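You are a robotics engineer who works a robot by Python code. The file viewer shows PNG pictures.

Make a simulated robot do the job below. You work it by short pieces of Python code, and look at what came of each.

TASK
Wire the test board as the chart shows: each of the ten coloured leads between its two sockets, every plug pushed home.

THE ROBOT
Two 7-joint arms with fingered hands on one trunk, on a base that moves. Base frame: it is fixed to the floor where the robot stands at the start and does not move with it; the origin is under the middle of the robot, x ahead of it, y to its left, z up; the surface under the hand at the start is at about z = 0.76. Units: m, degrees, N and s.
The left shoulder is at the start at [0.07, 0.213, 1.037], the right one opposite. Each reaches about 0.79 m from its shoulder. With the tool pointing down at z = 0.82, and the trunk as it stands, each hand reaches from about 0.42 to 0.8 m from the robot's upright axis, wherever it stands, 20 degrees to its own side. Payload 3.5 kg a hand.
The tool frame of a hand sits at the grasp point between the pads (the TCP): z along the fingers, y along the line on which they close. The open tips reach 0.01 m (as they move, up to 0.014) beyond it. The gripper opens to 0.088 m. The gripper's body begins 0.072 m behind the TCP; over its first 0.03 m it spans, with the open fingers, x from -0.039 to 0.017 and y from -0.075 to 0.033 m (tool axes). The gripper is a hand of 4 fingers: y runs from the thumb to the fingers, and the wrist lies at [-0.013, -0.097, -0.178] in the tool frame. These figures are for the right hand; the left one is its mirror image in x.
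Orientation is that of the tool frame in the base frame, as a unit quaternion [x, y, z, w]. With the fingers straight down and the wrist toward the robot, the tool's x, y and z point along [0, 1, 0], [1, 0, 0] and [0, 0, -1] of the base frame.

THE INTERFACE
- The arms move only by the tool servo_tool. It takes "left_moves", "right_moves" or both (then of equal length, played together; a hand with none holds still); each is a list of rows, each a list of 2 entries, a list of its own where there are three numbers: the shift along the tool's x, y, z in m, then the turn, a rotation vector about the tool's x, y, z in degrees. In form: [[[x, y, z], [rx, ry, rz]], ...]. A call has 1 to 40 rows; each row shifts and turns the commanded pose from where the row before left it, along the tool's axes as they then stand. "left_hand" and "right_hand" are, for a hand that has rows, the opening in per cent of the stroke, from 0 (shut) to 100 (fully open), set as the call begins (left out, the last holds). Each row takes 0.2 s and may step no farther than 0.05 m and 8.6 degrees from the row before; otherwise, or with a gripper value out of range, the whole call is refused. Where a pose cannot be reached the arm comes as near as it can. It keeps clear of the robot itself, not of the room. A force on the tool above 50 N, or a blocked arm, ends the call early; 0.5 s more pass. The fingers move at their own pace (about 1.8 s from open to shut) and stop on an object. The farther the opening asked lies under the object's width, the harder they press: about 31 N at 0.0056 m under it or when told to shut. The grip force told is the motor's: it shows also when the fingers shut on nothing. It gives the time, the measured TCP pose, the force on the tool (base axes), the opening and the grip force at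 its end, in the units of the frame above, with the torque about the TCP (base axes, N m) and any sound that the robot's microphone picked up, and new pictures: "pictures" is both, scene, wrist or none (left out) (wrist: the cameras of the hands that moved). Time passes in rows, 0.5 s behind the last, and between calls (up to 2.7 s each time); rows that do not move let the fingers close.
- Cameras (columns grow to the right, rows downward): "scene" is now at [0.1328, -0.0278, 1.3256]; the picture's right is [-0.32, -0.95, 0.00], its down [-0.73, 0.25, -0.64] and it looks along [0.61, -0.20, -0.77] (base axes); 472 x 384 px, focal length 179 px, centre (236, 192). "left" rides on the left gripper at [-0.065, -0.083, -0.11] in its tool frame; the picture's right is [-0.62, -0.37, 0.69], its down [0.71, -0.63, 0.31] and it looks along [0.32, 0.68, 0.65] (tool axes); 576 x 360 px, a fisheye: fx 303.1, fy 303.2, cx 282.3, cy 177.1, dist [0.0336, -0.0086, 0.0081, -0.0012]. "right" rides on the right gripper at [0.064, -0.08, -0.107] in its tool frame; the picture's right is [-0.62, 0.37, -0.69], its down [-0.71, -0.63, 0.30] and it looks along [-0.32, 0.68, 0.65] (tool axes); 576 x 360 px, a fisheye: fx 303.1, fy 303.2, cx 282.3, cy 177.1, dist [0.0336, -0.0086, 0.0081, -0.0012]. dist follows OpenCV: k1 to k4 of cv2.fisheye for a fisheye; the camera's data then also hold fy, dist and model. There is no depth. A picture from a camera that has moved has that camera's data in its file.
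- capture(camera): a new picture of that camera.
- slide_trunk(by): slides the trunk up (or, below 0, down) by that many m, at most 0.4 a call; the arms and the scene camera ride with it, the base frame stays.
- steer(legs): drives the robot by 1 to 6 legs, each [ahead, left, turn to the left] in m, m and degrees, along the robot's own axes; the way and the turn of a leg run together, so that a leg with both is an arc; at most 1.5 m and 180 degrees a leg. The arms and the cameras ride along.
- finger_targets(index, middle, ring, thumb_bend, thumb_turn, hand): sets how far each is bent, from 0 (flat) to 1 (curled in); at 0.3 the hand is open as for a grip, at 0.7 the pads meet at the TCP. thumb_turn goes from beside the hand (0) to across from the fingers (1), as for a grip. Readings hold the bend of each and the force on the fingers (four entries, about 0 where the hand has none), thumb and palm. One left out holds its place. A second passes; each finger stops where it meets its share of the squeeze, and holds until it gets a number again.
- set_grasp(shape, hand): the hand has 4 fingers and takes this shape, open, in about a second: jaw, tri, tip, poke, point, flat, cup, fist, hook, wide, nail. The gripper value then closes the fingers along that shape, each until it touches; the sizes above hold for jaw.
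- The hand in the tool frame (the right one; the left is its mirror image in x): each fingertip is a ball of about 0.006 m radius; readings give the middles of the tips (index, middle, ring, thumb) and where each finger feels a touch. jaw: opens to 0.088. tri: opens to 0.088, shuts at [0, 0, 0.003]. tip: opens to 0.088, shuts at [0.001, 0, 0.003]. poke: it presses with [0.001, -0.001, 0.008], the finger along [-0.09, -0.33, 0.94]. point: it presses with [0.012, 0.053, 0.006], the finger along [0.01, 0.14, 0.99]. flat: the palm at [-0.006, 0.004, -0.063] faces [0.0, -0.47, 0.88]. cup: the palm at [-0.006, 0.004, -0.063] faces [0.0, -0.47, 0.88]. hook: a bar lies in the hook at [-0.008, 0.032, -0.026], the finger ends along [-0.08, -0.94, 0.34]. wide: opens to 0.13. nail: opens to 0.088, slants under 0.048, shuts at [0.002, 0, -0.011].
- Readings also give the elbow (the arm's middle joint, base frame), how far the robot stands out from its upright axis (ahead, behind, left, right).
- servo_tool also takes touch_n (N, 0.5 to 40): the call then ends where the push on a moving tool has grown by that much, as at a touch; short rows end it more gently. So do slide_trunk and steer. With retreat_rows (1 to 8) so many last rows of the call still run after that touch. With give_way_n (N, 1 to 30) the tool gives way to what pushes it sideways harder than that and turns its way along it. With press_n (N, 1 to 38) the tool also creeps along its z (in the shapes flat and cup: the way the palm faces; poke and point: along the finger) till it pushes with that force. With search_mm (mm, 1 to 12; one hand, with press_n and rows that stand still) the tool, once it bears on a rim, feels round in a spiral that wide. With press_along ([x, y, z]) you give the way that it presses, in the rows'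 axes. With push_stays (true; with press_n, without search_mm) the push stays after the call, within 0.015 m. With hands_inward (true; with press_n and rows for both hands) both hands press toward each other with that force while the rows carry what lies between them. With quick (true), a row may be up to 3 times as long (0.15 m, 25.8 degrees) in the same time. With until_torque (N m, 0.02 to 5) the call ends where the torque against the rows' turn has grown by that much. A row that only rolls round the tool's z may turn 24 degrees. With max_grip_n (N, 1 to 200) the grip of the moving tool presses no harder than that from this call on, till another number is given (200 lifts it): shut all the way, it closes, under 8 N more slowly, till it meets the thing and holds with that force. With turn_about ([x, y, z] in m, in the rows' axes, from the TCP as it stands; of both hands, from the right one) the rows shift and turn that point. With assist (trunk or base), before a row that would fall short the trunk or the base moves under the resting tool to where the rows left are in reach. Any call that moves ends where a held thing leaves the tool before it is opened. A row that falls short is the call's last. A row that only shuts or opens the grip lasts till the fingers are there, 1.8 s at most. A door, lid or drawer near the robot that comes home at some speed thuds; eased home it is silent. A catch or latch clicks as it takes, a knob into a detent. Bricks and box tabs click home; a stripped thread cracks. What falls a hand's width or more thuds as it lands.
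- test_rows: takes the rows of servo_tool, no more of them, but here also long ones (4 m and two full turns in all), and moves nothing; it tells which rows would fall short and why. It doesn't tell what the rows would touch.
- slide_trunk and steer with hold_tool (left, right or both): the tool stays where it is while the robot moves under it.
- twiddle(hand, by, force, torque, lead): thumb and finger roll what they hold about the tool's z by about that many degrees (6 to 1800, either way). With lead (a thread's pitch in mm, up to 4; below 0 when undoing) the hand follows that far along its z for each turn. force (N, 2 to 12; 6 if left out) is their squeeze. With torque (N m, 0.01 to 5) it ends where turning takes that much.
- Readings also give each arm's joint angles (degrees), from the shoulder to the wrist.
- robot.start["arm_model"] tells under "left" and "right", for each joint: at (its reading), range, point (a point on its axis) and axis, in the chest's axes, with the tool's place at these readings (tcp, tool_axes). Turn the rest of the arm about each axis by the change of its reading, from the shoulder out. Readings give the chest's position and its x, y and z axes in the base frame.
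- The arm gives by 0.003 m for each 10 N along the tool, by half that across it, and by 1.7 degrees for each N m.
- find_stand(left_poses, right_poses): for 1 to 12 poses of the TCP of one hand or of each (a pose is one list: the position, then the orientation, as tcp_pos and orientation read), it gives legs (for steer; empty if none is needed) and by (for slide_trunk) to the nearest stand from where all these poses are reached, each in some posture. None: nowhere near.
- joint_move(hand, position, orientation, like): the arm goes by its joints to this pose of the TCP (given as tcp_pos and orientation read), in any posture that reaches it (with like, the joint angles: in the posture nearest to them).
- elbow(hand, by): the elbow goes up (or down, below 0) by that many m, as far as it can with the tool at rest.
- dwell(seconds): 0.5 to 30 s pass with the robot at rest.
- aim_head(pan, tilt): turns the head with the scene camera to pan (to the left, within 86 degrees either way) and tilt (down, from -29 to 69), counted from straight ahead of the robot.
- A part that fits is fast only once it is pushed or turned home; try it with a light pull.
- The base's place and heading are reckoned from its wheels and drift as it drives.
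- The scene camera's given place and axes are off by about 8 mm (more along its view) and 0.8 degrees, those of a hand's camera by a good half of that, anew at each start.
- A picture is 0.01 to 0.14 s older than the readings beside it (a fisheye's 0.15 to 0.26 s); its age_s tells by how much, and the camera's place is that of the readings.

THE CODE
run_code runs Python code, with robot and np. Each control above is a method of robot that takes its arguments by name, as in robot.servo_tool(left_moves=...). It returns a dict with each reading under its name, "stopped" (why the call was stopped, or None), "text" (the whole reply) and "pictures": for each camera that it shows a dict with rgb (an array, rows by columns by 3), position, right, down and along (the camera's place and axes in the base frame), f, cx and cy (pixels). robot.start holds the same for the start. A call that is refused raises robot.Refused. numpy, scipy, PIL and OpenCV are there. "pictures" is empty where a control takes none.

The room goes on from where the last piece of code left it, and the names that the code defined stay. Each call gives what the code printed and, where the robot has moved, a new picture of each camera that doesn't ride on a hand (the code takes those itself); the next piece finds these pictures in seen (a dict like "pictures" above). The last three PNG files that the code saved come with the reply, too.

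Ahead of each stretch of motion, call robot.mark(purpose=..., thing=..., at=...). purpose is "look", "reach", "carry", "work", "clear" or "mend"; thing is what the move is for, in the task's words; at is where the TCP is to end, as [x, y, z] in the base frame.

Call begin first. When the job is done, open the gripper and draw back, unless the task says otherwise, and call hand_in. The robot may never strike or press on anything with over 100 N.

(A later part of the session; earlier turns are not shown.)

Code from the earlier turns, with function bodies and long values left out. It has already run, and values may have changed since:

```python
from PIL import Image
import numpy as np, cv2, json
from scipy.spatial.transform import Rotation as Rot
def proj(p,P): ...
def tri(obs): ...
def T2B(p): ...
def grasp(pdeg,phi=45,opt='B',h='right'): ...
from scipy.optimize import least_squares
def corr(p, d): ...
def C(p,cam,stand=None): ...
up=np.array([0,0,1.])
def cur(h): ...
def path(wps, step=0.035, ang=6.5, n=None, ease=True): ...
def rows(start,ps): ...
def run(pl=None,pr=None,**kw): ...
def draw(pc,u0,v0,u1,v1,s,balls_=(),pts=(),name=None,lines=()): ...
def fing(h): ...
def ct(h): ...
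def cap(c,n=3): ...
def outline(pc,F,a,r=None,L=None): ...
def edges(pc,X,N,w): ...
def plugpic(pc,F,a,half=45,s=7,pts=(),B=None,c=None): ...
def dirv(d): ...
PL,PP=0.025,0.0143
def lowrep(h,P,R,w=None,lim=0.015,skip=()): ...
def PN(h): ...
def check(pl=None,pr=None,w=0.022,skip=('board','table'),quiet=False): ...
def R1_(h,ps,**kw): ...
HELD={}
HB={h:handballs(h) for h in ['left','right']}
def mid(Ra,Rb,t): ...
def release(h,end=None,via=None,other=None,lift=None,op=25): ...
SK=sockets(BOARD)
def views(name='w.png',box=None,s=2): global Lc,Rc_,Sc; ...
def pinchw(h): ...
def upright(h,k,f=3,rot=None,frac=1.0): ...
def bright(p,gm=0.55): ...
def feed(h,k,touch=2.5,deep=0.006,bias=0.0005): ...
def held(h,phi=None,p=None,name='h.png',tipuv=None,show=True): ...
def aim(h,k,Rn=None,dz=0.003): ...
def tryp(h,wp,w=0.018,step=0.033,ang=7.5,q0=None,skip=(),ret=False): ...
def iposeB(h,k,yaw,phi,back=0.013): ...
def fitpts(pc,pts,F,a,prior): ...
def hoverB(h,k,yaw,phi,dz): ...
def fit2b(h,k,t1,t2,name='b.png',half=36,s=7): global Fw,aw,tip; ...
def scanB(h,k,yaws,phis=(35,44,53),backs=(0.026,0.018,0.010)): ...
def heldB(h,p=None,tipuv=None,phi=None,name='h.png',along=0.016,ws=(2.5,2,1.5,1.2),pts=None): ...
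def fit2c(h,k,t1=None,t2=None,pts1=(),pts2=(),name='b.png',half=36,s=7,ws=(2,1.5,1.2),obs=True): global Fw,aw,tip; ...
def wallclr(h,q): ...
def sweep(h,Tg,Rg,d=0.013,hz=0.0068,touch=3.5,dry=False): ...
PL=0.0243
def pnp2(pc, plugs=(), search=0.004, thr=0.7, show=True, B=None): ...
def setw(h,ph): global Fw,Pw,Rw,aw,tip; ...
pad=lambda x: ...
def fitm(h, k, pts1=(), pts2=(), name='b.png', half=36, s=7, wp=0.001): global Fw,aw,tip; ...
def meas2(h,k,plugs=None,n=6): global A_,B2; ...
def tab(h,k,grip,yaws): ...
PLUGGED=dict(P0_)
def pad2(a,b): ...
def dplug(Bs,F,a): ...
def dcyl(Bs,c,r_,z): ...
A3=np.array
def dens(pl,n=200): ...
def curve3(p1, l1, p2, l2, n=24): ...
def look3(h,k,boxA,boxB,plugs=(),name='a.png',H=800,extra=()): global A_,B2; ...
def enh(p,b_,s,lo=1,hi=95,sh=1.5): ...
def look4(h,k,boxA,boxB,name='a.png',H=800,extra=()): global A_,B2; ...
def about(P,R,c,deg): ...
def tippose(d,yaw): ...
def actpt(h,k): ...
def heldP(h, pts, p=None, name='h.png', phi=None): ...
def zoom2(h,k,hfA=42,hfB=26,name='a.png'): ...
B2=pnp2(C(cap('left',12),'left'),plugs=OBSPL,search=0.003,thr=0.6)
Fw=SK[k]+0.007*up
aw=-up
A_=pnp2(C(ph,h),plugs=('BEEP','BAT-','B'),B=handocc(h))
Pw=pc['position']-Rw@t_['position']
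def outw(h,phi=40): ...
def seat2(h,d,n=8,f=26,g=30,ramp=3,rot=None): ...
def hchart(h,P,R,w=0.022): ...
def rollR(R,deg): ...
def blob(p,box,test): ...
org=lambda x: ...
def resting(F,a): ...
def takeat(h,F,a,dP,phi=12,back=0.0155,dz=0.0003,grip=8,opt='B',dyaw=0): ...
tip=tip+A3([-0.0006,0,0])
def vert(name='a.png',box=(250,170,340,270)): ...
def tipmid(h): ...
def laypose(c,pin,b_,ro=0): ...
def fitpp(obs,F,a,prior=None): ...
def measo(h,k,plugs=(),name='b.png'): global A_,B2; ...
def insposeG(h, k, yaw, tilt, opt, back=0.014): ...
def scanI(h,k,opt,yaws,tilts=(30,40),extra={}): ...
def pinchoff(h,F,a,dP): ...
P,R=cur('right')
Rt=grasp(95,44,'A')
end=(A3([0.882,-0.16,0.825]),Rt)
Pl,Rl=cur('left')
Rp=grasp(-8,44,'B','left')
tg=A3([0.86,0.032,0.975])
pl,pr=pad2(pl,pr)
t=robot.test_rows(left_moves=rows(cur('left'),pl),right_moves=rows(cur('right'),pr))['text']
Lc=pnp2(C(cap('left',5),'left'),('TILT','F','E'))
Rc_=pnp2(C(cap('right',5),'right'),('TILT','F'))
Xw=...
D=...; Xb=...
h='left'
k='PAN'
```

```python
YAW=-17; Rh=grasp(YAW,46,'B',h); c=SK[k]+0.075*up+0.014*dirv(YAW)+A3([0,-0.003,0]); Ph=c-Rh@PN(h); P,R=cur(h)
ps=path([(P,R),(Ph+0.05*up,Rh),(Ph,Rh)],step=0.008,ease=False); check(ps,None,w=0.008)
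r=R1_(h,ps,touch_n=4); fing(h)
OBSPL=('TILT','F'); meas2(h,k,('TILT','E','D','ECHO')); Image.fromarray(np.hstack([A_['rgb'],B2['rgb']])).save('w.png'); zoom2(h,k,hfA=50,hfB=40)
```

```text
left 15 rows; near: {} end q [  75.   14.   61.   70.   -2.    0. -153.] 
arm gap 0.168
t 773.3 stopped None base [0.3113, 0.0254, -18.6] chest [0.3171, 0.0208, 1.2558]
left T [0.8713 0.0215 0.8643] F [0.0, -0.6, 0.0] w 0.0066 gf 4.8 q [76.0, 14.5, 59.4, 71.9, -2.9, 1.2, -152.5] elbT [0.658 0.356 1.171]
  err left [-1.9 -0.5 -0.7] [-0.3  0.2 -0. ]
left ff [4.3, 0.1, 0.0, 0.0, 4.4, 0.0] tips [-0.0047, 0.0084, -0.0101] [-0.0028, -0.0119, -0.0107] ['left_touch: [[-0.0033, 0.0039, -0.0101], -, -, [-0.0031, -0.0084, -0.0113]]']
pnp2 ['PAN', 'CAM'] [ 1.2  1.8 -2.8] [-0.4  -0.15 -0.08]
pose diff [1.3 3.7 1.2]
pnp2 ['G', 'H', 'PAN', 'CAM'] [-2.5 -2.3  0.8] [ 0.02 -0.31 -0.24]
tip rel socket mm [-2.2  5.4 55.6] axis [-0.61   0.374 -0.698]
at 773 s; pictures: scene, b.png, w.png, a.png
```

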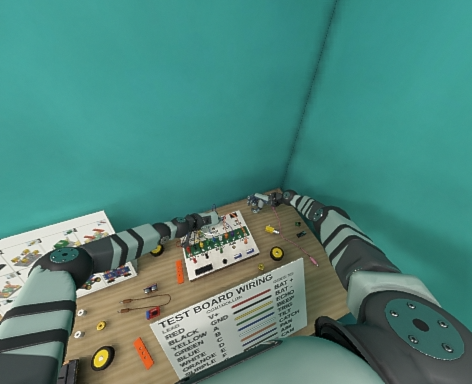

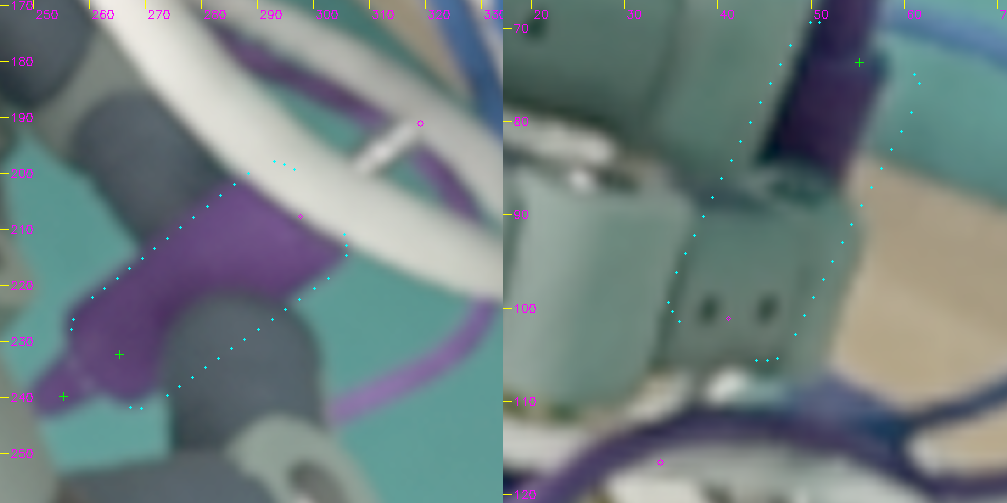

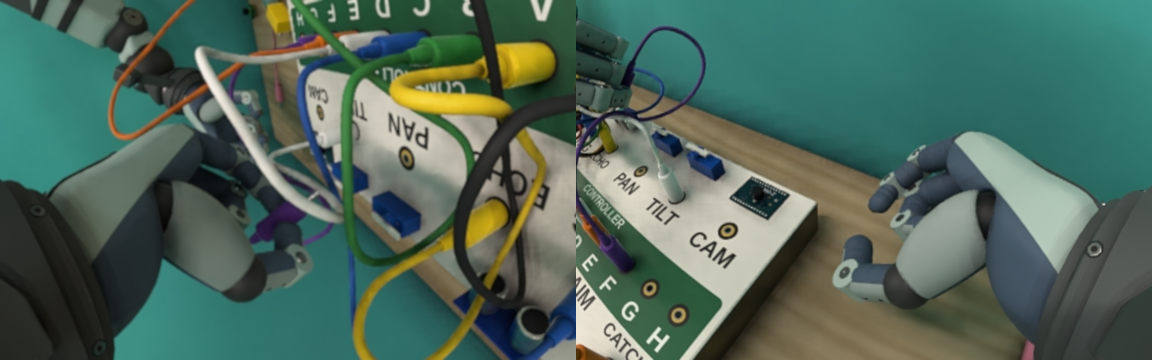

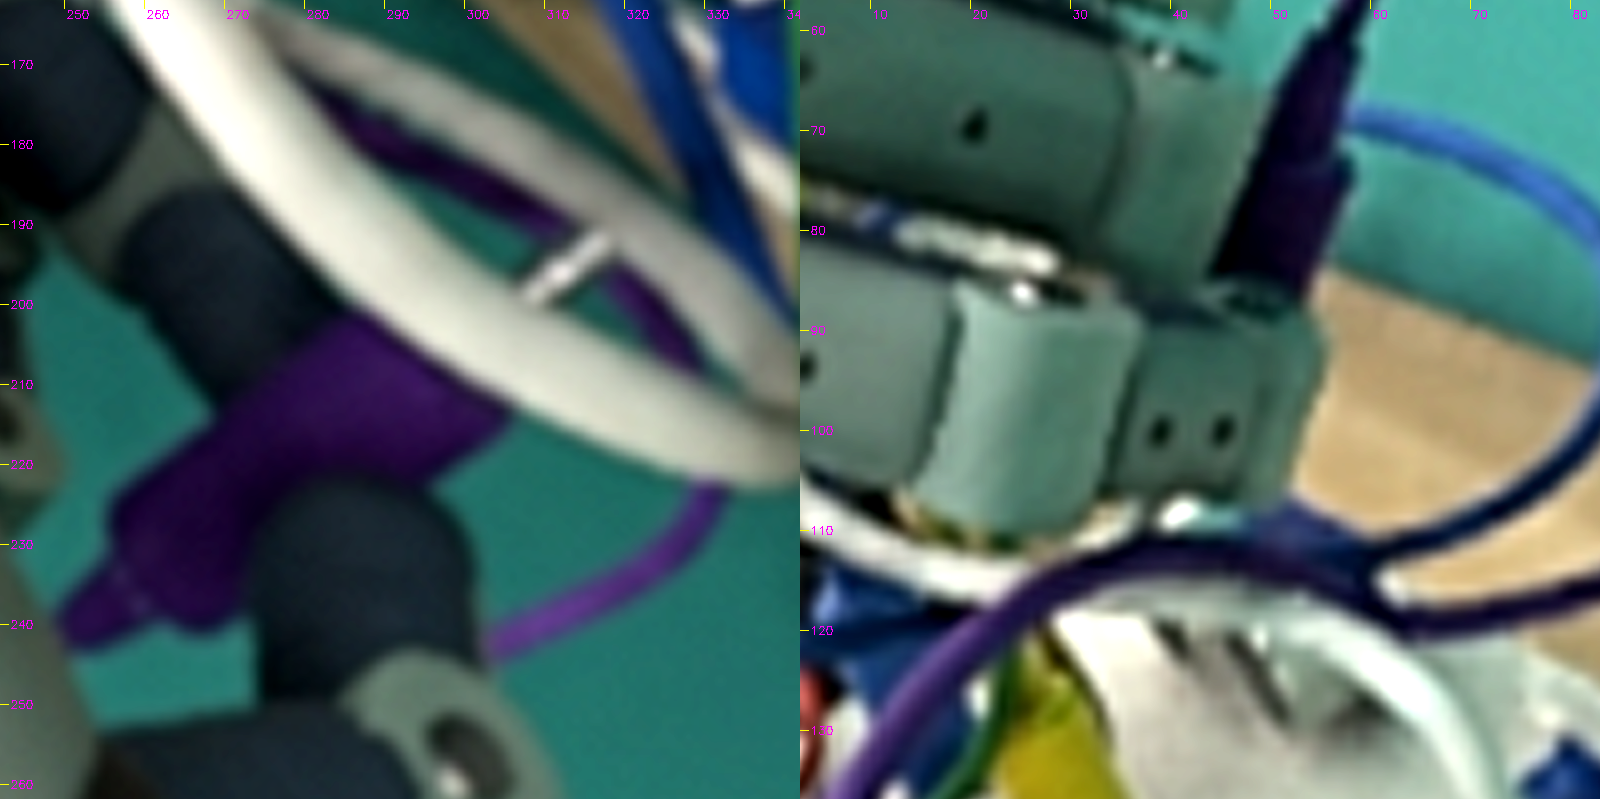

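```python
fitm(h,k,[(PP,(319,191.3)),(0,(297,207.3)),(-PL,(264.5,232.3))],[(-PL,(52.6,74)),(-PL-0.0085,(56.6,61))],wp=0.001)
print(tri([(A_,264.5,232.3),(B2,52.6,74)]))
```

```text
tip [-2.9  6.3 55.8] axis [-0.591  0.355 -0.724] res [ 0.4 -0.6  0.2  0.3 -1.   0.3 -0.3 -1.2  0.7  1.7] phi 1.2 skew -10.1 along 11.6 pinch off [0.4 0.8 0.1]
(array([0.87147153, 0.02625468, 0.87891705]), [array([ 0.3, -0.3]), array([-0. , -0.3])])
at 773 s; pictures: b.png
```

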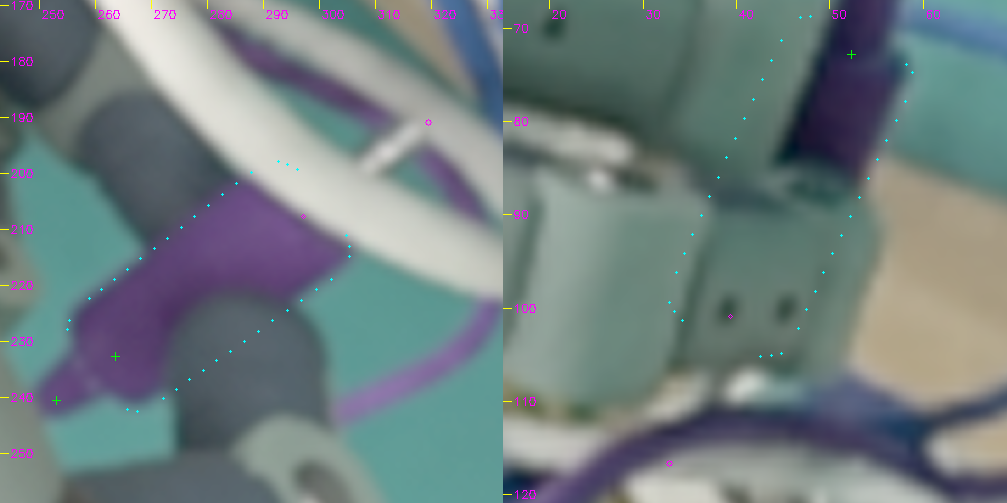

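```python
def tipat(h,k,R,dz):
    F,a,c=HELD[h]; return SK[k]+dz*up-R@(F+PP*a),R
for yaw,ti,ro in ((-17,46,0),(-17,50,0),(-12,48,0),(-8,48,0),(-17,52,4),(-20,50,0),(-24,50,0)):
    R_=grasp(yaw,ti,'B',h); R_=Rot.from_rotvec(np.radians(ro)*dirv(yaw)).as_matrix()@R_; Ph,_=tipat(h,k,R_,-0.002); print(yaw,ti,ro,'lean %.0f'%np.degrees(np.arccos(-(R_@HELD[h][1])[2])),lowrep(h,Ph,R_,0.008,lim=0.016),np.round(Ph+R_@ct(h)[0],3))
print(np.round(HB['left'][12],4),np.round(ct('left')[0],4))
```

```text
-17 46 0 lean 44 {'board': (0.011, 17), 'sPAN': (-0.0, 17), 'V+': (0.003, 12), 'GND': (-0.004, 12), 'TILT': (0.013, 26)} [0.781 0.135 0.836]
-17 50 0 lean 40 {'board': (0.012, 17), 'sPAN': (0.001, 17), 'V+': (0.002, 12), 'GND': (-0.003, 12), 'TILT': (0.013, 26)} [0.778 0.136 0.829]
-12 48 0 lean 42 {'board': (0.011, 17), 'sPAN': (0.002, 17), 'V+': (0.013, 12), 'BAT+': (0.014, 12), 'GND': (0.002, 12), 'TILT': (0.013, 28)} [0.771 0.129 0.833]
-8 48 0 lean 42 {'board': (0.011, 17), 'sPAN': (0.003, 17), 'BAT+': (0.011, 12), 'GND': (0.009, 12), 'TILT': (0.012, 28)} [0.764 0.123 0.833]
-17 52 4 lean 39 {'board': (0.013, 24), 'sPAN': (0.003, 17), 'V+': (0.006, 12), 'GND': (-0.003, 12), 'D': (0.014, 9), 'TILT': (0.012, 26)} [0.776 0.134 0.831]
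-20 50 0 lean 40 {'board': (0.012, 17), 'sPAN': (0.001, 17), 'V+': (-0.004, 12), 'GND': (-0.004, 12), 'TILT': (0.013, 26)} [0.784 0.14  0.829]
-24 50 0 lean 40 {'board': (0.012, 17), 'sPAN': (-0.0, 17), 'V+': (-0.01, 12), 'GND': (-0.002, 12), 'D': (0.016, 9), 'TILT': (0.014, 26)} [0.791 0.144 0.829]
[-0.068 -0.087 -0.114  0.017] [-0.0659 -0.0836 -0.1094]
at 773 s; pictures: none, as the robot has not moved
```

```python
YAW=-5; Rh=grasp(YAW,46,'B',h); dPl=Pw-cur(h)[0]; Ph,_=tipat(h,k,Rh,0.012); Ph=Ph-dPl; Pe,_=tipat(h,k,Rh,-0.002); print(lowrep(h,Pe,Rh,0.008,lim=0.016))
P,R=cur(h); ps=path([(P,R),(Ph+0.026*up,Rh),(Ph,Rh)],step=0.006,ang=2.5,ease=False); check(ps,None,w=0.008)
r=R1_(h,ps,touch_n=4,left_hand=0,max_grip_n=14); fing(h)
meas2(h,k,('TILT',)); Image.fromarray(np.hstack([A_['rgb'],B2['rgb']])).save('w.png'); zoom2(h,k,hfA=60,hfB=40)
```

```text
{'board': (0.011, 17), 'sPAN': (0.004, 17), 'BAT+': (0.012, 12), 'GND': (0.013, 12), 'BAT-': (0.016, 12), 'TILT': (0.012, 28)}
left 10 rows; near: {'sPAN': 0.011, 'TILT': 0.012} end q [  68.    9.   61.   64.   -5.   12. -150.] 
arm gap 0.152
t 775.9 stopped None base [0.3113, 0.0254, -18.6] chest [0.3169, 0.0213, 1.2555]
left T [0.8772 0.0211 0.8224] F [0.5, 1.8, 0.7] w 0.0053 gf 13.6 q [68.7, 10.0, 60.5, 65.6, -5.1, 12.2, -149.6] elbT [0.645 0.331 1.138]
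  err left [0.5 0.8 2. ] [ 0.1  0.2 -0.1]
left ff [9.0, 0.0, 0.0, 0.0, 8.8, 0.1] tips [-0.0041, 0.006, -0.0095] [-0.0018, -0.0126, -0.0116] ['left_touch: [[-0.0034, 0.0041, -0.0106], -, -, [-0.0035, -0.008, -0.0108]]']
pnp2 ['H'] [ 0.6  1.1 -0.4] [-0.02  0.03  0.01]
pose diff [ 0.5  1.6 -0.1]
pnp2 ['G', 'H', 'PAN', 'CAM'] [-1.4 -0.9 -0.3] [ 0.22 -0.27 -0.03]
tip rel socket mm [-0.3 -1.2 12.8] axis [-0.653  0.236 -0.719]
at 776 s; pictures: scene, b.png, w.png, a.png
```

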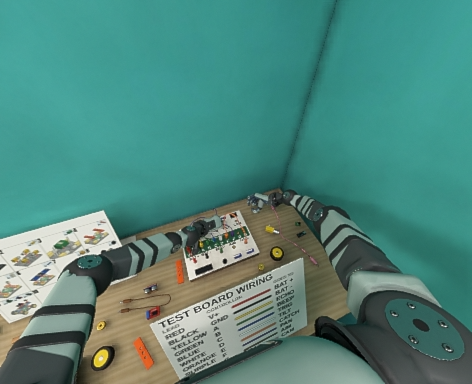

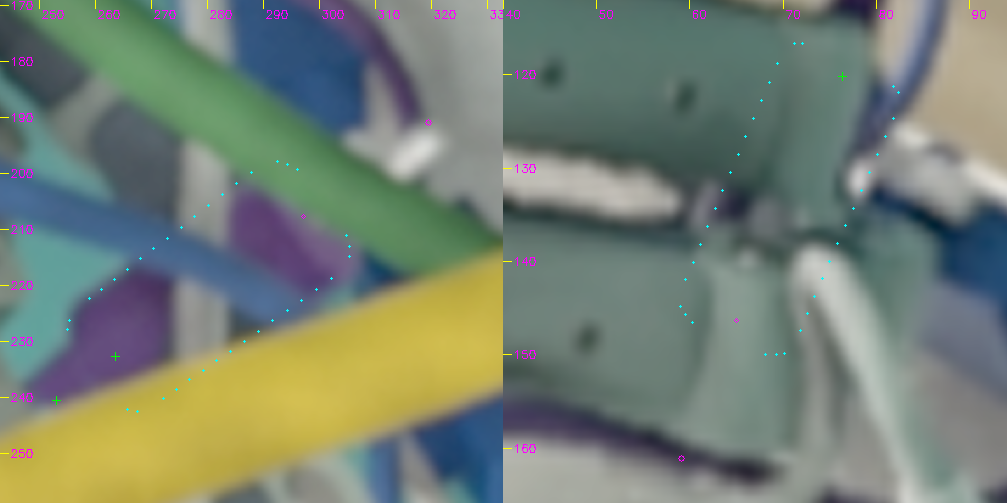

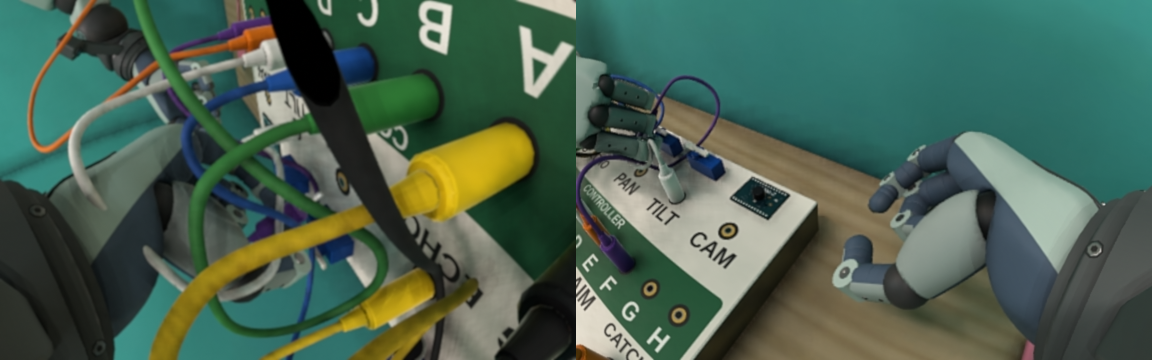

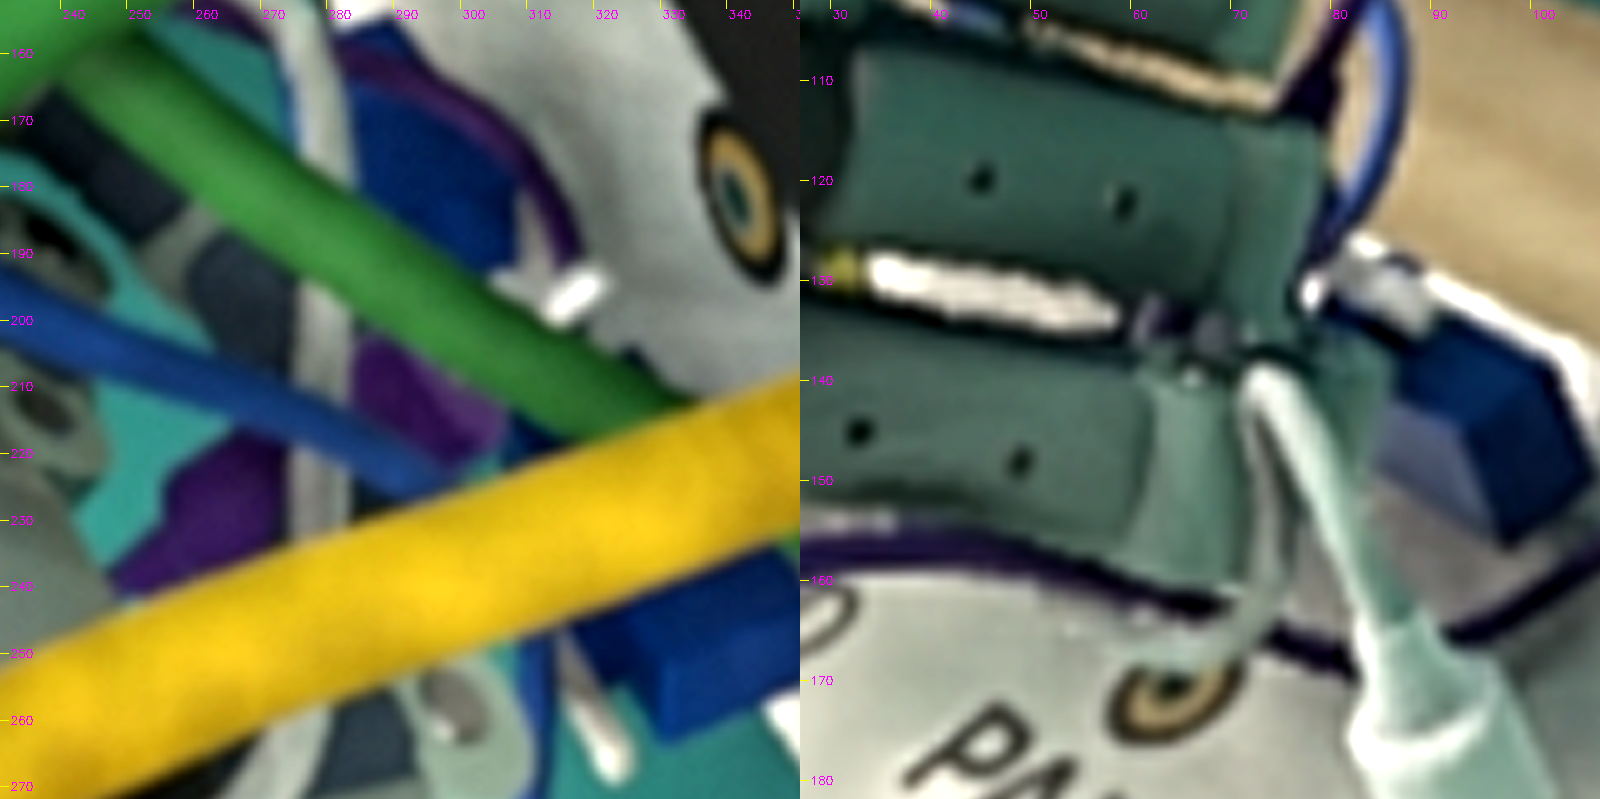

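```python
def pnpm(pc,pts,plugs=(),ws=(4,2.5,1.5),sp=0.002,sr=0.003):
    d=np.zeros(6)
    for w in (ws if plugs else (1,)):
        q=corr(pc,d); M=[]
        for n_ in plugs:
            F_=SK[n_]+0.0005*up; X,N=outline(q,F_,-up); E,n2,g=edges(q,X,N,w); ok=(g>0.02)&(E[:,0]>3)&(E[:,0]<572)&(E[:,1]>3)&(E[:,1]<356); sc=303/np.linalg.norm(F_-q['position'])*0.0006
            M.append((F_,E,n2,ok/max(sc,0.5)/np.sqrt(len(X)/5)))
        def res(x):
            q=corr(pc,x); o=[(proj(q,X)-np.array(uv))/0.3 for X,uv in pts]+[((proj(q,outline(q,F_,-up)[0])-E)*n2).sum(1)*wt for F_,E,n2,wt in M]
            return np.concatenate(o+[x[:3]/sr,x[3:]/sp])
        d=least_squares(res,d,x_scale=1e-3,loss='soft_l1').x
    q=corr(pc,d); print('pnpm shift',np.round((q['position']-pc['position'])*1e3,1),np.round(np.degrees(d[:3]),2),[np.round(proj(q,X)-np.array(uv),1) for X,uv in pts]); return q
ph=cap(h,6); p0=C(ph,h); print(proj(p0,SK['PAN']))
A_=pnpm(p0,[(SK['PAN'],(341.8,181.8))],('A','B','C'),ws=(8,4,2.5,1.5)); setw(h,ph)
pts=[SK['PAN']]
for n_ in ('A','B','C','D','ECHO'): pts+=list(outline(A_,SK[n_]+0.0005*up,-up)[0])
draw(A_,230,20,560,330,2.8,pts=pts,name='a.png')
fitm(h,k,[(PP,(321,194.3))],[],wp=0.0007)
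```

```text
[346.30284459 186.67482463]
pnpm shift [ 0.   3.5 -0.3] [-0.1   0.05  0.01] [array([0. , 0.1])]
pose diff [ 0.1  4.2 -0.2]
tip [ 3.3 -0.1 11.1] axis [-0.523  0.199 -0.829] res [ 0. -0.] phi 11.2 skew -8.7 along 10.2 pinch off [-0.  0.  0.]
at 776 s; pictures: a.png, b.png
```

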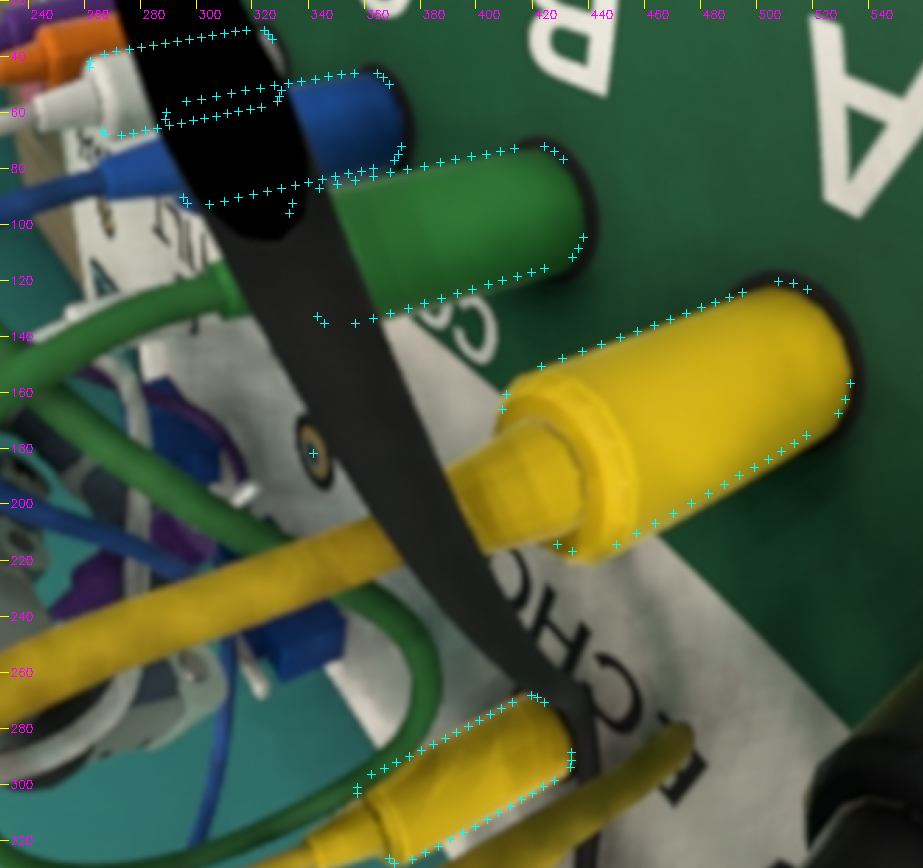

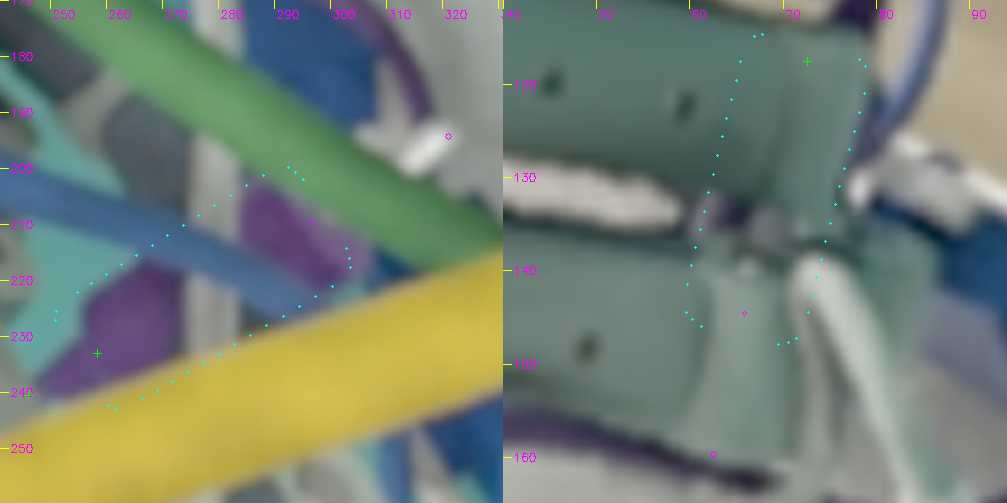

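```python
B2=pnp2(C(cap('right',6),'right'),('TILT','F')); B2=pnpm(B2,[(SK['PAN'],(64,171))],sp=0.001,sr=0.002)
fitm(h,k,[(PP,(321,194.3)),(0,(298.3,209)),(-PL,(264.5,232.3))],[(-PL-0.0085,(79.3,108))],wp=0.0008)
Image.fromarray(np.hstack([draw(B2,50,90,110,180,9,pts=[Fw-s_*aw for s_ in (-PP,0,PL,PL+0.0085)]),enh(B2,(50,90,110,180),9)])).save('a.png')
```

```text
pnp2 ['G', 'H', 'CAM'] [-1.7 -1.2 -0.3] [ 0.14 -0.21 -0.1 ]
pnpm shift [ 0.  -0.2 -0.3] [-0.01  0.01 -0.01] [array([0., 0.])]
tip [ 0.9  1.9 12. ] axis [-0.629  0.26  -0.733] res [ 0.1 -0.5 -0.1  0.5 -0.9  0.6  0.   1.5] phi 2.7 skew -11.7 along 11.2 pinch off [ 0.9  0.2 -0.6]
at 776 s; pictures: b.png, a.png
```

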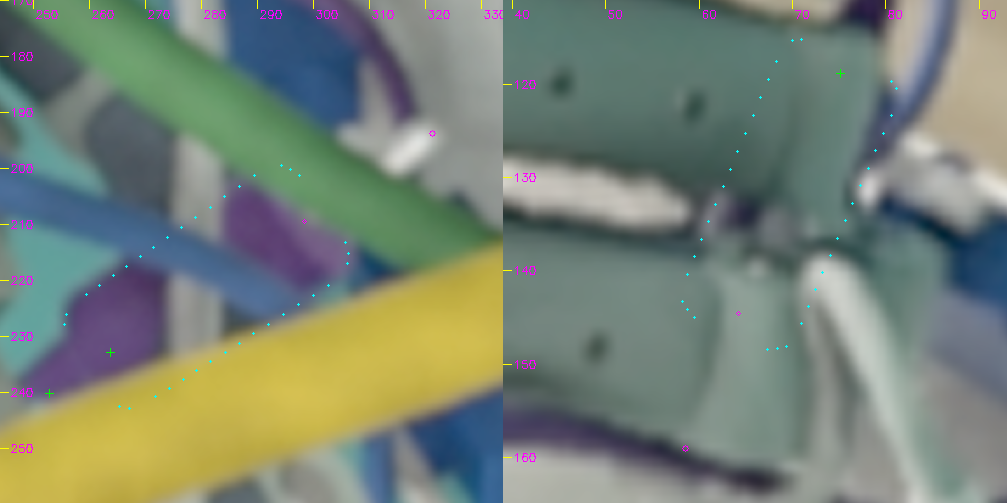

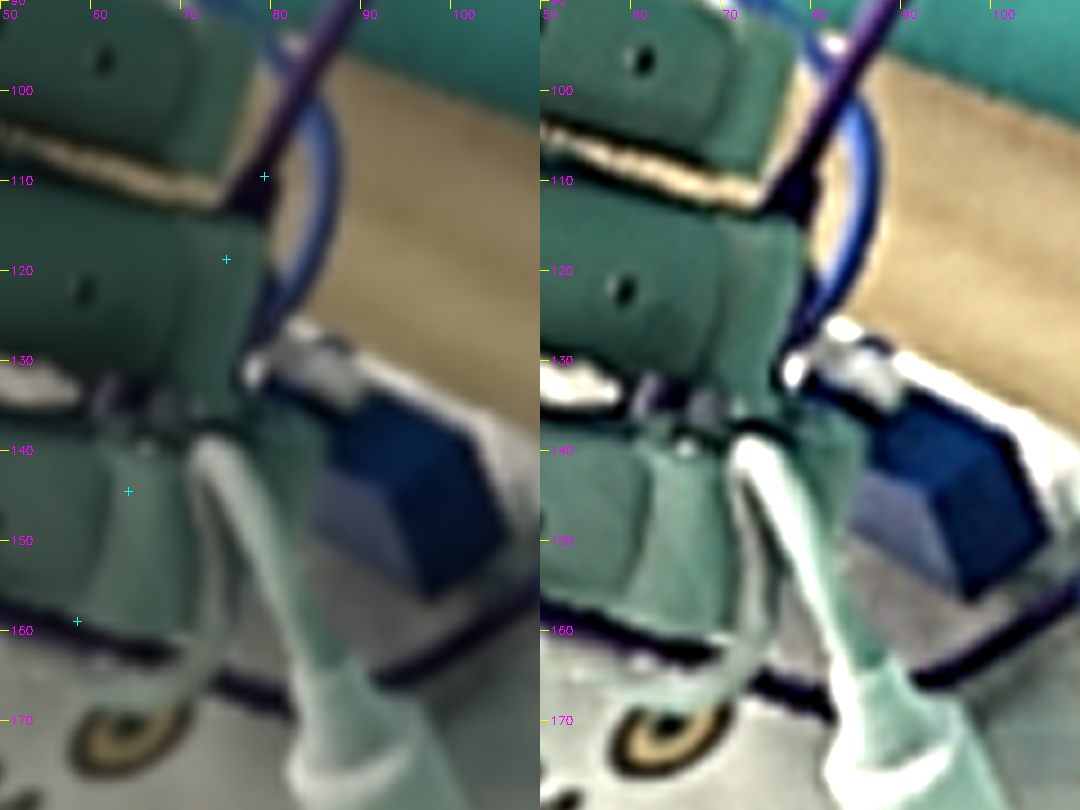

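```python
robot.mark(purpose='work',thing='push the other purple plug into socket PAN',at=list(T2B(SK[k]+0.008*up)))
r=R1_(h,aim(h,k),touch_n=3.5); fing(h)
ph=cap(h,6); p0=C(ph,h); A_=pnpm(p0,[],('A','B','C','ECHO'),ws=(8,4,2.5,1.5),sp=0.003); setw(h,ph); print(np.round((tip-SK[k])*1e3,1),proj(A_,SK[k]))
B2=pnp2(C(cap('right',6),'right'),('TILT','F'))
Image.fromarray(np.hstack([draw(A_,280,150,360,230,9,pts=[SK[k],tip,Fw]),enh(A_,(280,150,360,230),9)])).save('a.png'); Image.fromarray(np.hstack([A_['rgb'],draw(B2,30,120,110,200,4.5,pts=[SK[k],tip])])).save('w.png')
```

```text
t 777.5 stopped None base [0.3113, 0.0254, -18.6] chest [0.3167, 0.0209, 1.2555]
left T [0.8756 0.0211 0.8131] F [0.5, 0.3, 0.9] w 0.0041 gf 6.0 q [67.6, 9.0, 59.9, 63.6, -5.9, 11.7, -149.7] elbT [0.642 0.327 1.132]
  err left [ 0.4  1.4 -0.7] [0.1 0.  0. ]
left ff [7.4, 0.0, 0.1, 0.1, 7.4, 0.0] tips [-0.0025, 0.0068, -0.0099] [-0.0013, -0.0128, -0.0114] ['left_touch: [[-0.002, 0.003, -0.0095], -, -, [-0.0011, -0.0074, -0.0107]]']
pnpm shift [ 1.7  0.3 -0.8] [-0.    0.   -0.01] []
pose diff [ 1.1  0.  -0.4]
[ 0.4 -2.3  2.6] [328.41394689 194.34841207]
pnp2 ['G', 'H', 'CAM'] [-1.7 -1.2 -0.3] [ 0.14 -0.2  -0.08]
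at 778 s; pictures: scene, a.png, w.png
```

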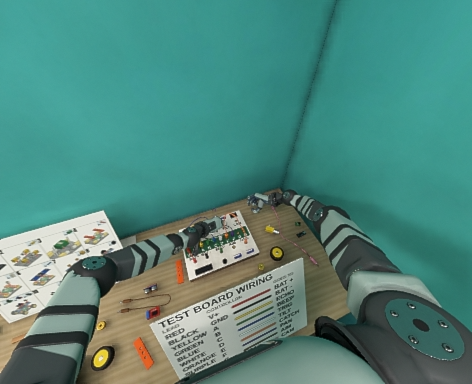

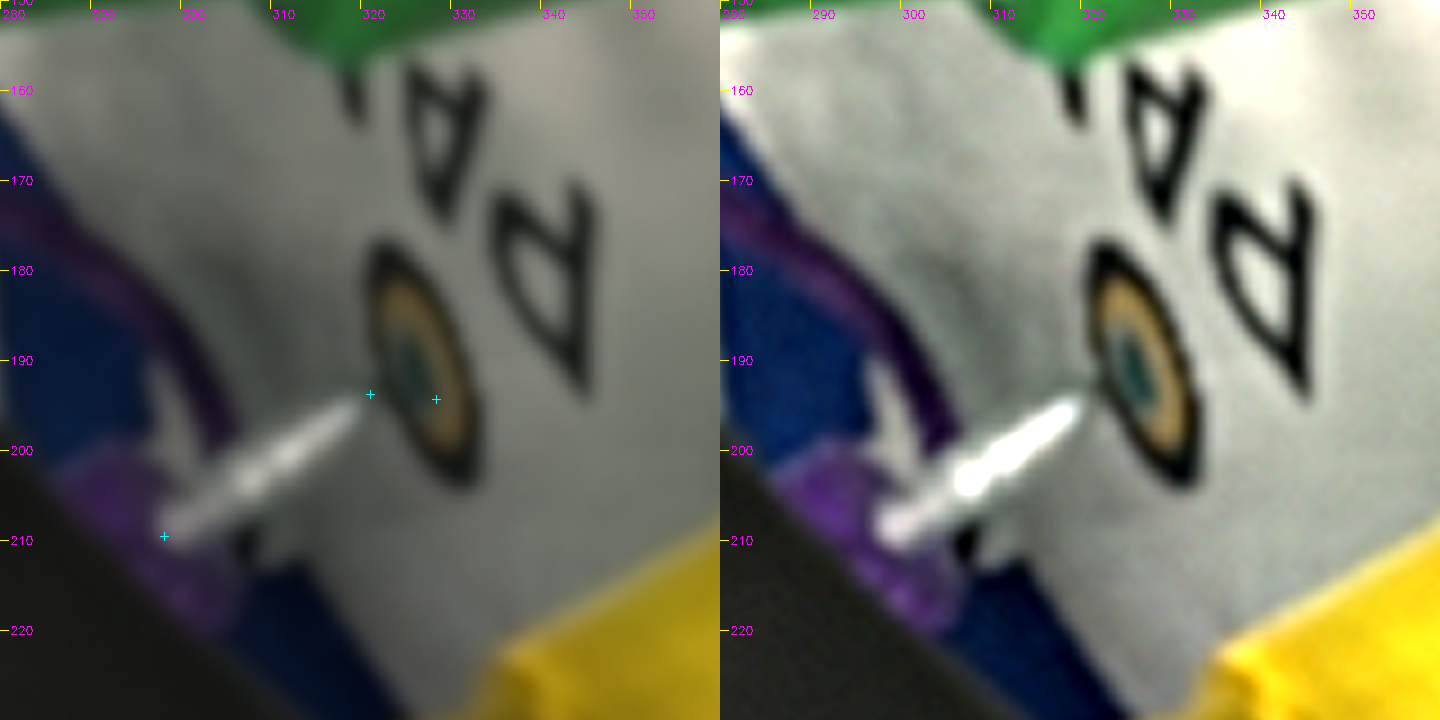

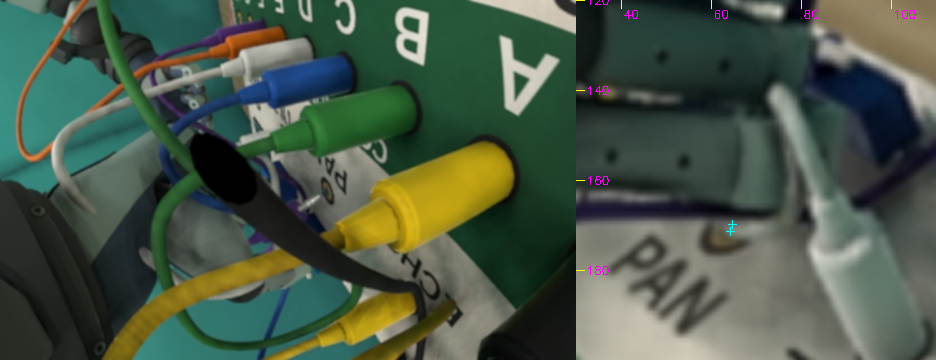

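```python
import time, inspect
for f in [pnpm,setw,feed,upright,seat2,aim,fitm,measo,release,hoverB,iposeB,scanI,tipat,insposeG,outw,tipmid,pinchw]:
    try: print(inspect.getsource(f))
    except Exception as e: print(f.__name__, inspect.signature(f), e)
```

```text
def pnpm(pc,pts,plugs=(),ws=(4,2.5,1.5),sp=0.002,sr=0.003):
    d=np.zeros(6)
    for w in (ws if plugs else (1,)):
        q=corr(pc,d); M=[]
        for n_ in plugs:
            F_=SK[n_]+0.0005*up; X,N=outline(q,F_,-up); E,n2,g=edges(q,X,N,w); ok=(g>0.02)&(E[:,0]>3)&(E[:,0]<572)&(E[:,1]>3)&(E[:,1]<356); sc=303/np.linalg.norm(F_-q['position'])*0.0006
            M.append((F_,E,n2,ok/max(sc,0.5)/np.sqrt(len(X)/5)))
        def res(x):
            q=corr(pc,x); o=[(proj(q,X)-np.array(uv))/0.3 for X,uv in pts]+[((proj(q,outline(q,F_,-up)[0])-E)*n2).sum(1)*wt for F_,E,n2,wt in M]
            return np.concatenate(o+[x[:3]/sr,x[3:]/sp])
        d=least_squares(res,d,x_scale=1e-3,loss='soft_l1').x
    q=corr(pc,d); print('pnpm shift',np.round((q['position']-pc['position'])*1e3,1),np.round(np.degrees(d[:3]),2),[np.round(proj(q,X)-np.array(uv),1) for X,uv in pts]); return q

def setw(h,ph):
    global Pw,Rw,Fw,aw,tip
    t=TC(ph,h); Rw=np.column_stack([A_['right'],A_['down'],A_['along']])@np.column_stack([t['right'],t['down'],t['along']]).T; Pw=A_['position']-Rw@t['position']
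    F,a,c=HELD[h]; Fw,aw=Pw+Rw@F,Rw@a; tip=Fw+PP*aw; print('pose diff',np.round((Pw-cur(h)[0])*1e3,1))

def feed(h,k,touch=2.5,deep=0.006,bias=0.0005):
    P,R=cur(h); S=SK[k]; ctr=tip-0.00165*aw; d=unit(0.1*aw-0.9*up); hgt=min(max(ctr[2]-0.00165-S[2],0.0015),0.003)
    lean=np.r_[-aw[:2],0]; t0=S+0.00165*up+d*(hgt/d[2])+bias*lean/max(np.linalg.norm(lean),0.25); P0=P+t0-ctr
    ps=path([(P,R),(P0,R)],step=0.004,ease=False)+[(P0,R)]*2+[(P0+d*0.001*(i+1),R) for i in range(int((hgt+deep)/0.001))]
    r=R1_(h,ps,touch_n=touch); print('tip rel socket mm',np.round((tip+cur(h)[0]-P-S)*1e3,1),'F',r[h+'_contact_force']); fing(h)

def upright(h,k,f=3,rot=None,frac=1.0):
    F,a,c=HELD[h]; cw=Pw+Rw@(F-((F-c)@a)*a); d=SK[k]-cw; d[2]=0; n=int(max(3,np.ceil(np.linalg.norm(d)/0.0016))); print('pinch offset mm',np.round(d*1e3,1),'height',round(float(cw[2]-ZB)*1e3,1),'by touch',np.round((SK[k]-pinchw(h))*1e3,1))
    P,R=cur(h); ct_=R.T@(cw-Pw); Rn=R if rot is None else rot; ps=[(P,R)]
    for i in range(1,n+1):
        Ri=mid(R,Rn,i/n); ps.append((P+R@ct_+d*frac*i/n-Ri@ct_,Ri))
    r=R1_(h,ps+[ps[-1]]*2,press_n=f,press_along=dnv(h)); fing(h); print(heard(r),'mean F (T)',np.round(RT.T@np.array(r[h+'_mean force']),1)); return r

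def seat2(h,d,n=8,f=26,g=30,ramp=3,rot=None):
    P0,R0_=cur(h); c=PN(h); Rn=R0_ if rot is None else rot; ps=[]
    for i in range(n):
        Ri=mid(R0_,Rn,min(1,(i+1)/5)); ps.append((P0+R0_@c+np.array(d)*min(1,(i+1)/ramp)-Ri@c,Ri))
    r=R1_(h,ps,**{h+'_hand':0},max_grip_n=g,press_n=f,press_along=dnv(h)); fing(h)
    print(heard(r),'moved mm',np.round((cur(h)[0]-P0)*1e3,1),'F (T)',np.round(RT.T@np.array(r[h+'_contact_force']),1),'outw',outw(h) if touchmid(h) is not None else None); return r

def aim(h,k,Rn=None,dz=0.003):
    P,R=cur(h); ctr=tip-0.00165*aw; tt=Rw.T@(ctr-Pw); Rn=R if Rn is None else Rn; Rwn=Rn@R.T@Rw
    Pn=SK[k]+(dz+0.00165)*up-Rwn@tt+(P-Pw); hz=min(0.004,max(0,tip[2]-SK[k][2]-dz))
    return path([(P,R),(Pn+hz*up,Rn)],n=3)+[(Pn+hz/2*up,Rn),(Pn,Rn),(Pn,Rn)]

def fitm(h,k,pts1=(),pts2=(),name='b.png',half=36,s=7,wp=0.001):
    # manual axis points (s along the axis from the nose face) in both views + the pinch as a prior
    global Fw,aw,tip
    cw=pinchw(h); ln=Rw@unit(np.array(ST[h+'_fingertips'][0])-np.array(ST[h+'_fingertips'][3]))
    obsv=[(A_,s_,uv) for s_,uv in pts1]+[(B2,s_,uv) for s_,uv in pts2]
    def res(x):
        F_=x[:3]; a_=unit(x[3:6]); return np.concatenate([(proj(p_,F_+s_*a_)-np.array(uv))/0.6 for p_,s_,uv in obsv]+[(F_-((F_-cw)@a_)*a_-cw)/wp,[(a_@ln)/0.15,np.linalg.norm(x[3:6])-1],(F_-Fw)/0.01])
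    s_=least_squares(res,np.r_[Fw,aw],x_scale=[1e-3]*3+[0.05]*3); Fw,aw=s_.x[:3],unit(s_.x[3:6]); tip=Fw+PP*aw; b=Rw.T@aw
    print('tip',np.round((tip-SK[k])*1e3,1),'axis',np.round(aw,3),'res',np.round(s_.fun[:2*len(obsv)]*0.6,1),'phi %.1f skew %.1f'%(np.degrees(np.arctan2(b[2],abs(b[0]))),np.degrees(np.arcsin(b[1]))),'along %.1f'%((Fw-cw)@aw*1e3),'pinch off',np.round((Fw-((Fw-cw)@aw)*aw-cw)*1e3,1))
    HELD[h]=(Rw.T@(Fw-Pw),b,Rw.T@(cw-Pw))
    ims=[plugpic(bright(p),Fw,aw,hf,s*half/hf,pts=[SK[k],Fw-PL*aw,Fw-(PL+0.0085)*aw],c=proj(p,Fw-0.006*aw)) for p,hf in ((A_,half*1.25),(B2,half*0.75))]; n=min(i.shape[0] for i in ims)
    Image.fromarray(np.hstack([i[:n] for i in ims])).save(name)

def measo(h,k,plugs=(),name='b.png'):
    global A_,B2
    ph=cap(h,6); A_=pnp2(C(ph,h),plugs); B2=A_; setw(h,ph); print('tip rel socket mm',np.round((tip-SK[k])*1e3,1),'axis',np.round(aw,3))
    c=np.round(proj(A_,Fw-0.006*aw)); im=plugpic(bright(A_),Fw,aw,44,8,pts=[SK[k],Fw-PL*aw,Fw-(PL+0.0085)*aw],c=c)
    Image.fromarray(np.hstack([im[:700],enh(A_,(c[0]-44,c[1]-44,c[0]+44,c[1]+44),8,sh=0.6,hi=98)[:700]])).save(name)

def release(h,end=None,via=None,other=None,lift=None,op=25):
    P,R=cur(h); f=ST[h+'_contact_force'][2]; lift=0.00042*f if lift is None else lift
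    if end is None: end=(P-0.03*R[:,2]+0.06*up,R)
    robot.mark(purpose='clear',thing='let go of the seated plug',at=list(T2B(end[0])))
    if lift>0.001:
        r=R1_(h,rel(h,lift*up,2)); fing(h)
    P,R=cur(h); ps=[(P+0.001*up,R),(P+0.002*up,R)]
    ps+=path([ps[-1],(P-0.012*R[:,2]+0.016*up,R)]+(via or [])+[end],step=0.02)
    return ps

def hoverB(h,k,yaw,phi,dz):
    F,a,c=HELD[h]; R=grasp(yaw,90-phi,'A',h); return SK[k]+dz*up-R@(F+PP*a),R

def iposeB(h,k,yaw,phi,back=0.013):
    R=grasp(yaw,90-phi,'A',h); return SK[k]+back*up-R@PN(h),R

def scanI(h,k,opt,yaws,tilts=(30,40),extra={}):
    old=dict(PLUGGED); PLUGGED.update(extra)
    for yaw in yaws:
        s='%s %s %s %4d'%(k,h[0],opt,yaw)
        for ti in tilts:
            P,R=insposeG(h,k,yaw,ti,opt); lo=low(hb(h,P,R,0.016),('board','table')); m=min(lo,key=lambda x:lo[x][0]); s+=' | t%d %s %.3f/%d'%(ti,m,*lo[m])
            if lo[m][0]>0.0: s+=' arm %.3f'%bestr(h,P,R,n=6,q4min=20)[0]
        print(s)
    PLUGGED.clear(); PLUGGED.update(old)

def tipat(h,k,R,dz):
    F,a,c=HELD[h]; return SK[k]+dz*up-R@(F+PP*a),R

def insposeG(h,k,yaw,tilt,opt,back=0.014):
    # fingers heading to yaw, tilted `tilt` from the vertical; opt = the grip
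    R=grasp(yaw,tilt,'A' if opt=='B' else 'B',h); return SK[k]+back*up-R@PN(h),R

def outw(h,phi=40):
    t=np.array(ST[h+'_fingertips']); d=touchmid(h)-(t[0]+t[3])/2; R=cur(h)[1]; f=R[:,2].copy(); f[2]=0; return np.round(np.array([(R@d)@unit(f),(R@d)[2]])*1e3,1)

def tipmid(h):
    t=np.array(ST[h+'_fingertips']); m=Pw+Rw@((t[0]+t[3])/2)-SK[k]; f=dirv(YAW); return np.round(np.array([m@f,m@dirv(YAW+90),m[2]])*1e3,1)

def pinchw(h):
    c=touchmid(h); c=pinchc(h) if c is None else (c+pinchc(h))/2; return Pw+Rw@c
at 778 s; pictures: none, as the robot has not moved
```

```python
print(h,k,YAW,cur('left')[0])
ph=cap(h,6)
A_=pnpm(C(ph,h),[(SK['PAN'],(325.8,190.7))],('A','B','C'),ws=(8,4,2.5,1.5)); B2=A_; setw(h,ph)
print('tip rel socket',np.round((tip-SK[k])*1e3,1),'axis',np.round(aw,3), 'proj tip',proj(A_,tip),'proj sk',proj(A_,SK[k]))
c=np.round(proj(A_,Fw-0.0*aw)); im=plugpic(bright(A_),Fw,aw,44,8,pts=[SK[k],Fw-PL*aw,Fw-(PL+0.0085)*aw],c=c)
Image.fromarray(np.hstack([im[:700],enh(A_,(c[0]-44,c[1]-44,c[0]+44,c[1]+44),8,sh=0.6,hi=98)[:700]])).save('b.png')
Image.fromarray(bright(A_)['rgb']).resize((1152,720)).save('a.png'); print(c)
fing(h)
```

```text
left PAN -5 [0.8756219  0.02109163 0.8131    ]
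pnpm shift [ 0.8  3.4 -0.4] [-0.12  0.06 -0.  ] [array([0. , 0.1])]
pose diff [0.4 3.5 0.1]
tip rel socket [-0.3  1.1  3. ] axis [-0.629  0.26  -0.732] proj tip [321.10847283 193.79983   ] proj sk [325.84986184 190.80341855]
Traceback (most recent call last):
  File "code450", line 7, in <module>
    Image.fromarray(bright(A_)['rgb']).resize((1152,720)).save('a.png'); print(c)
    ~~~~~~~~~~~~~~~^^^^^^^^^^^^^^^^^^^
TypeError: Cannot handle this data type: (1, 1, 3), <f8
at 778 s; pictures: b.png
```

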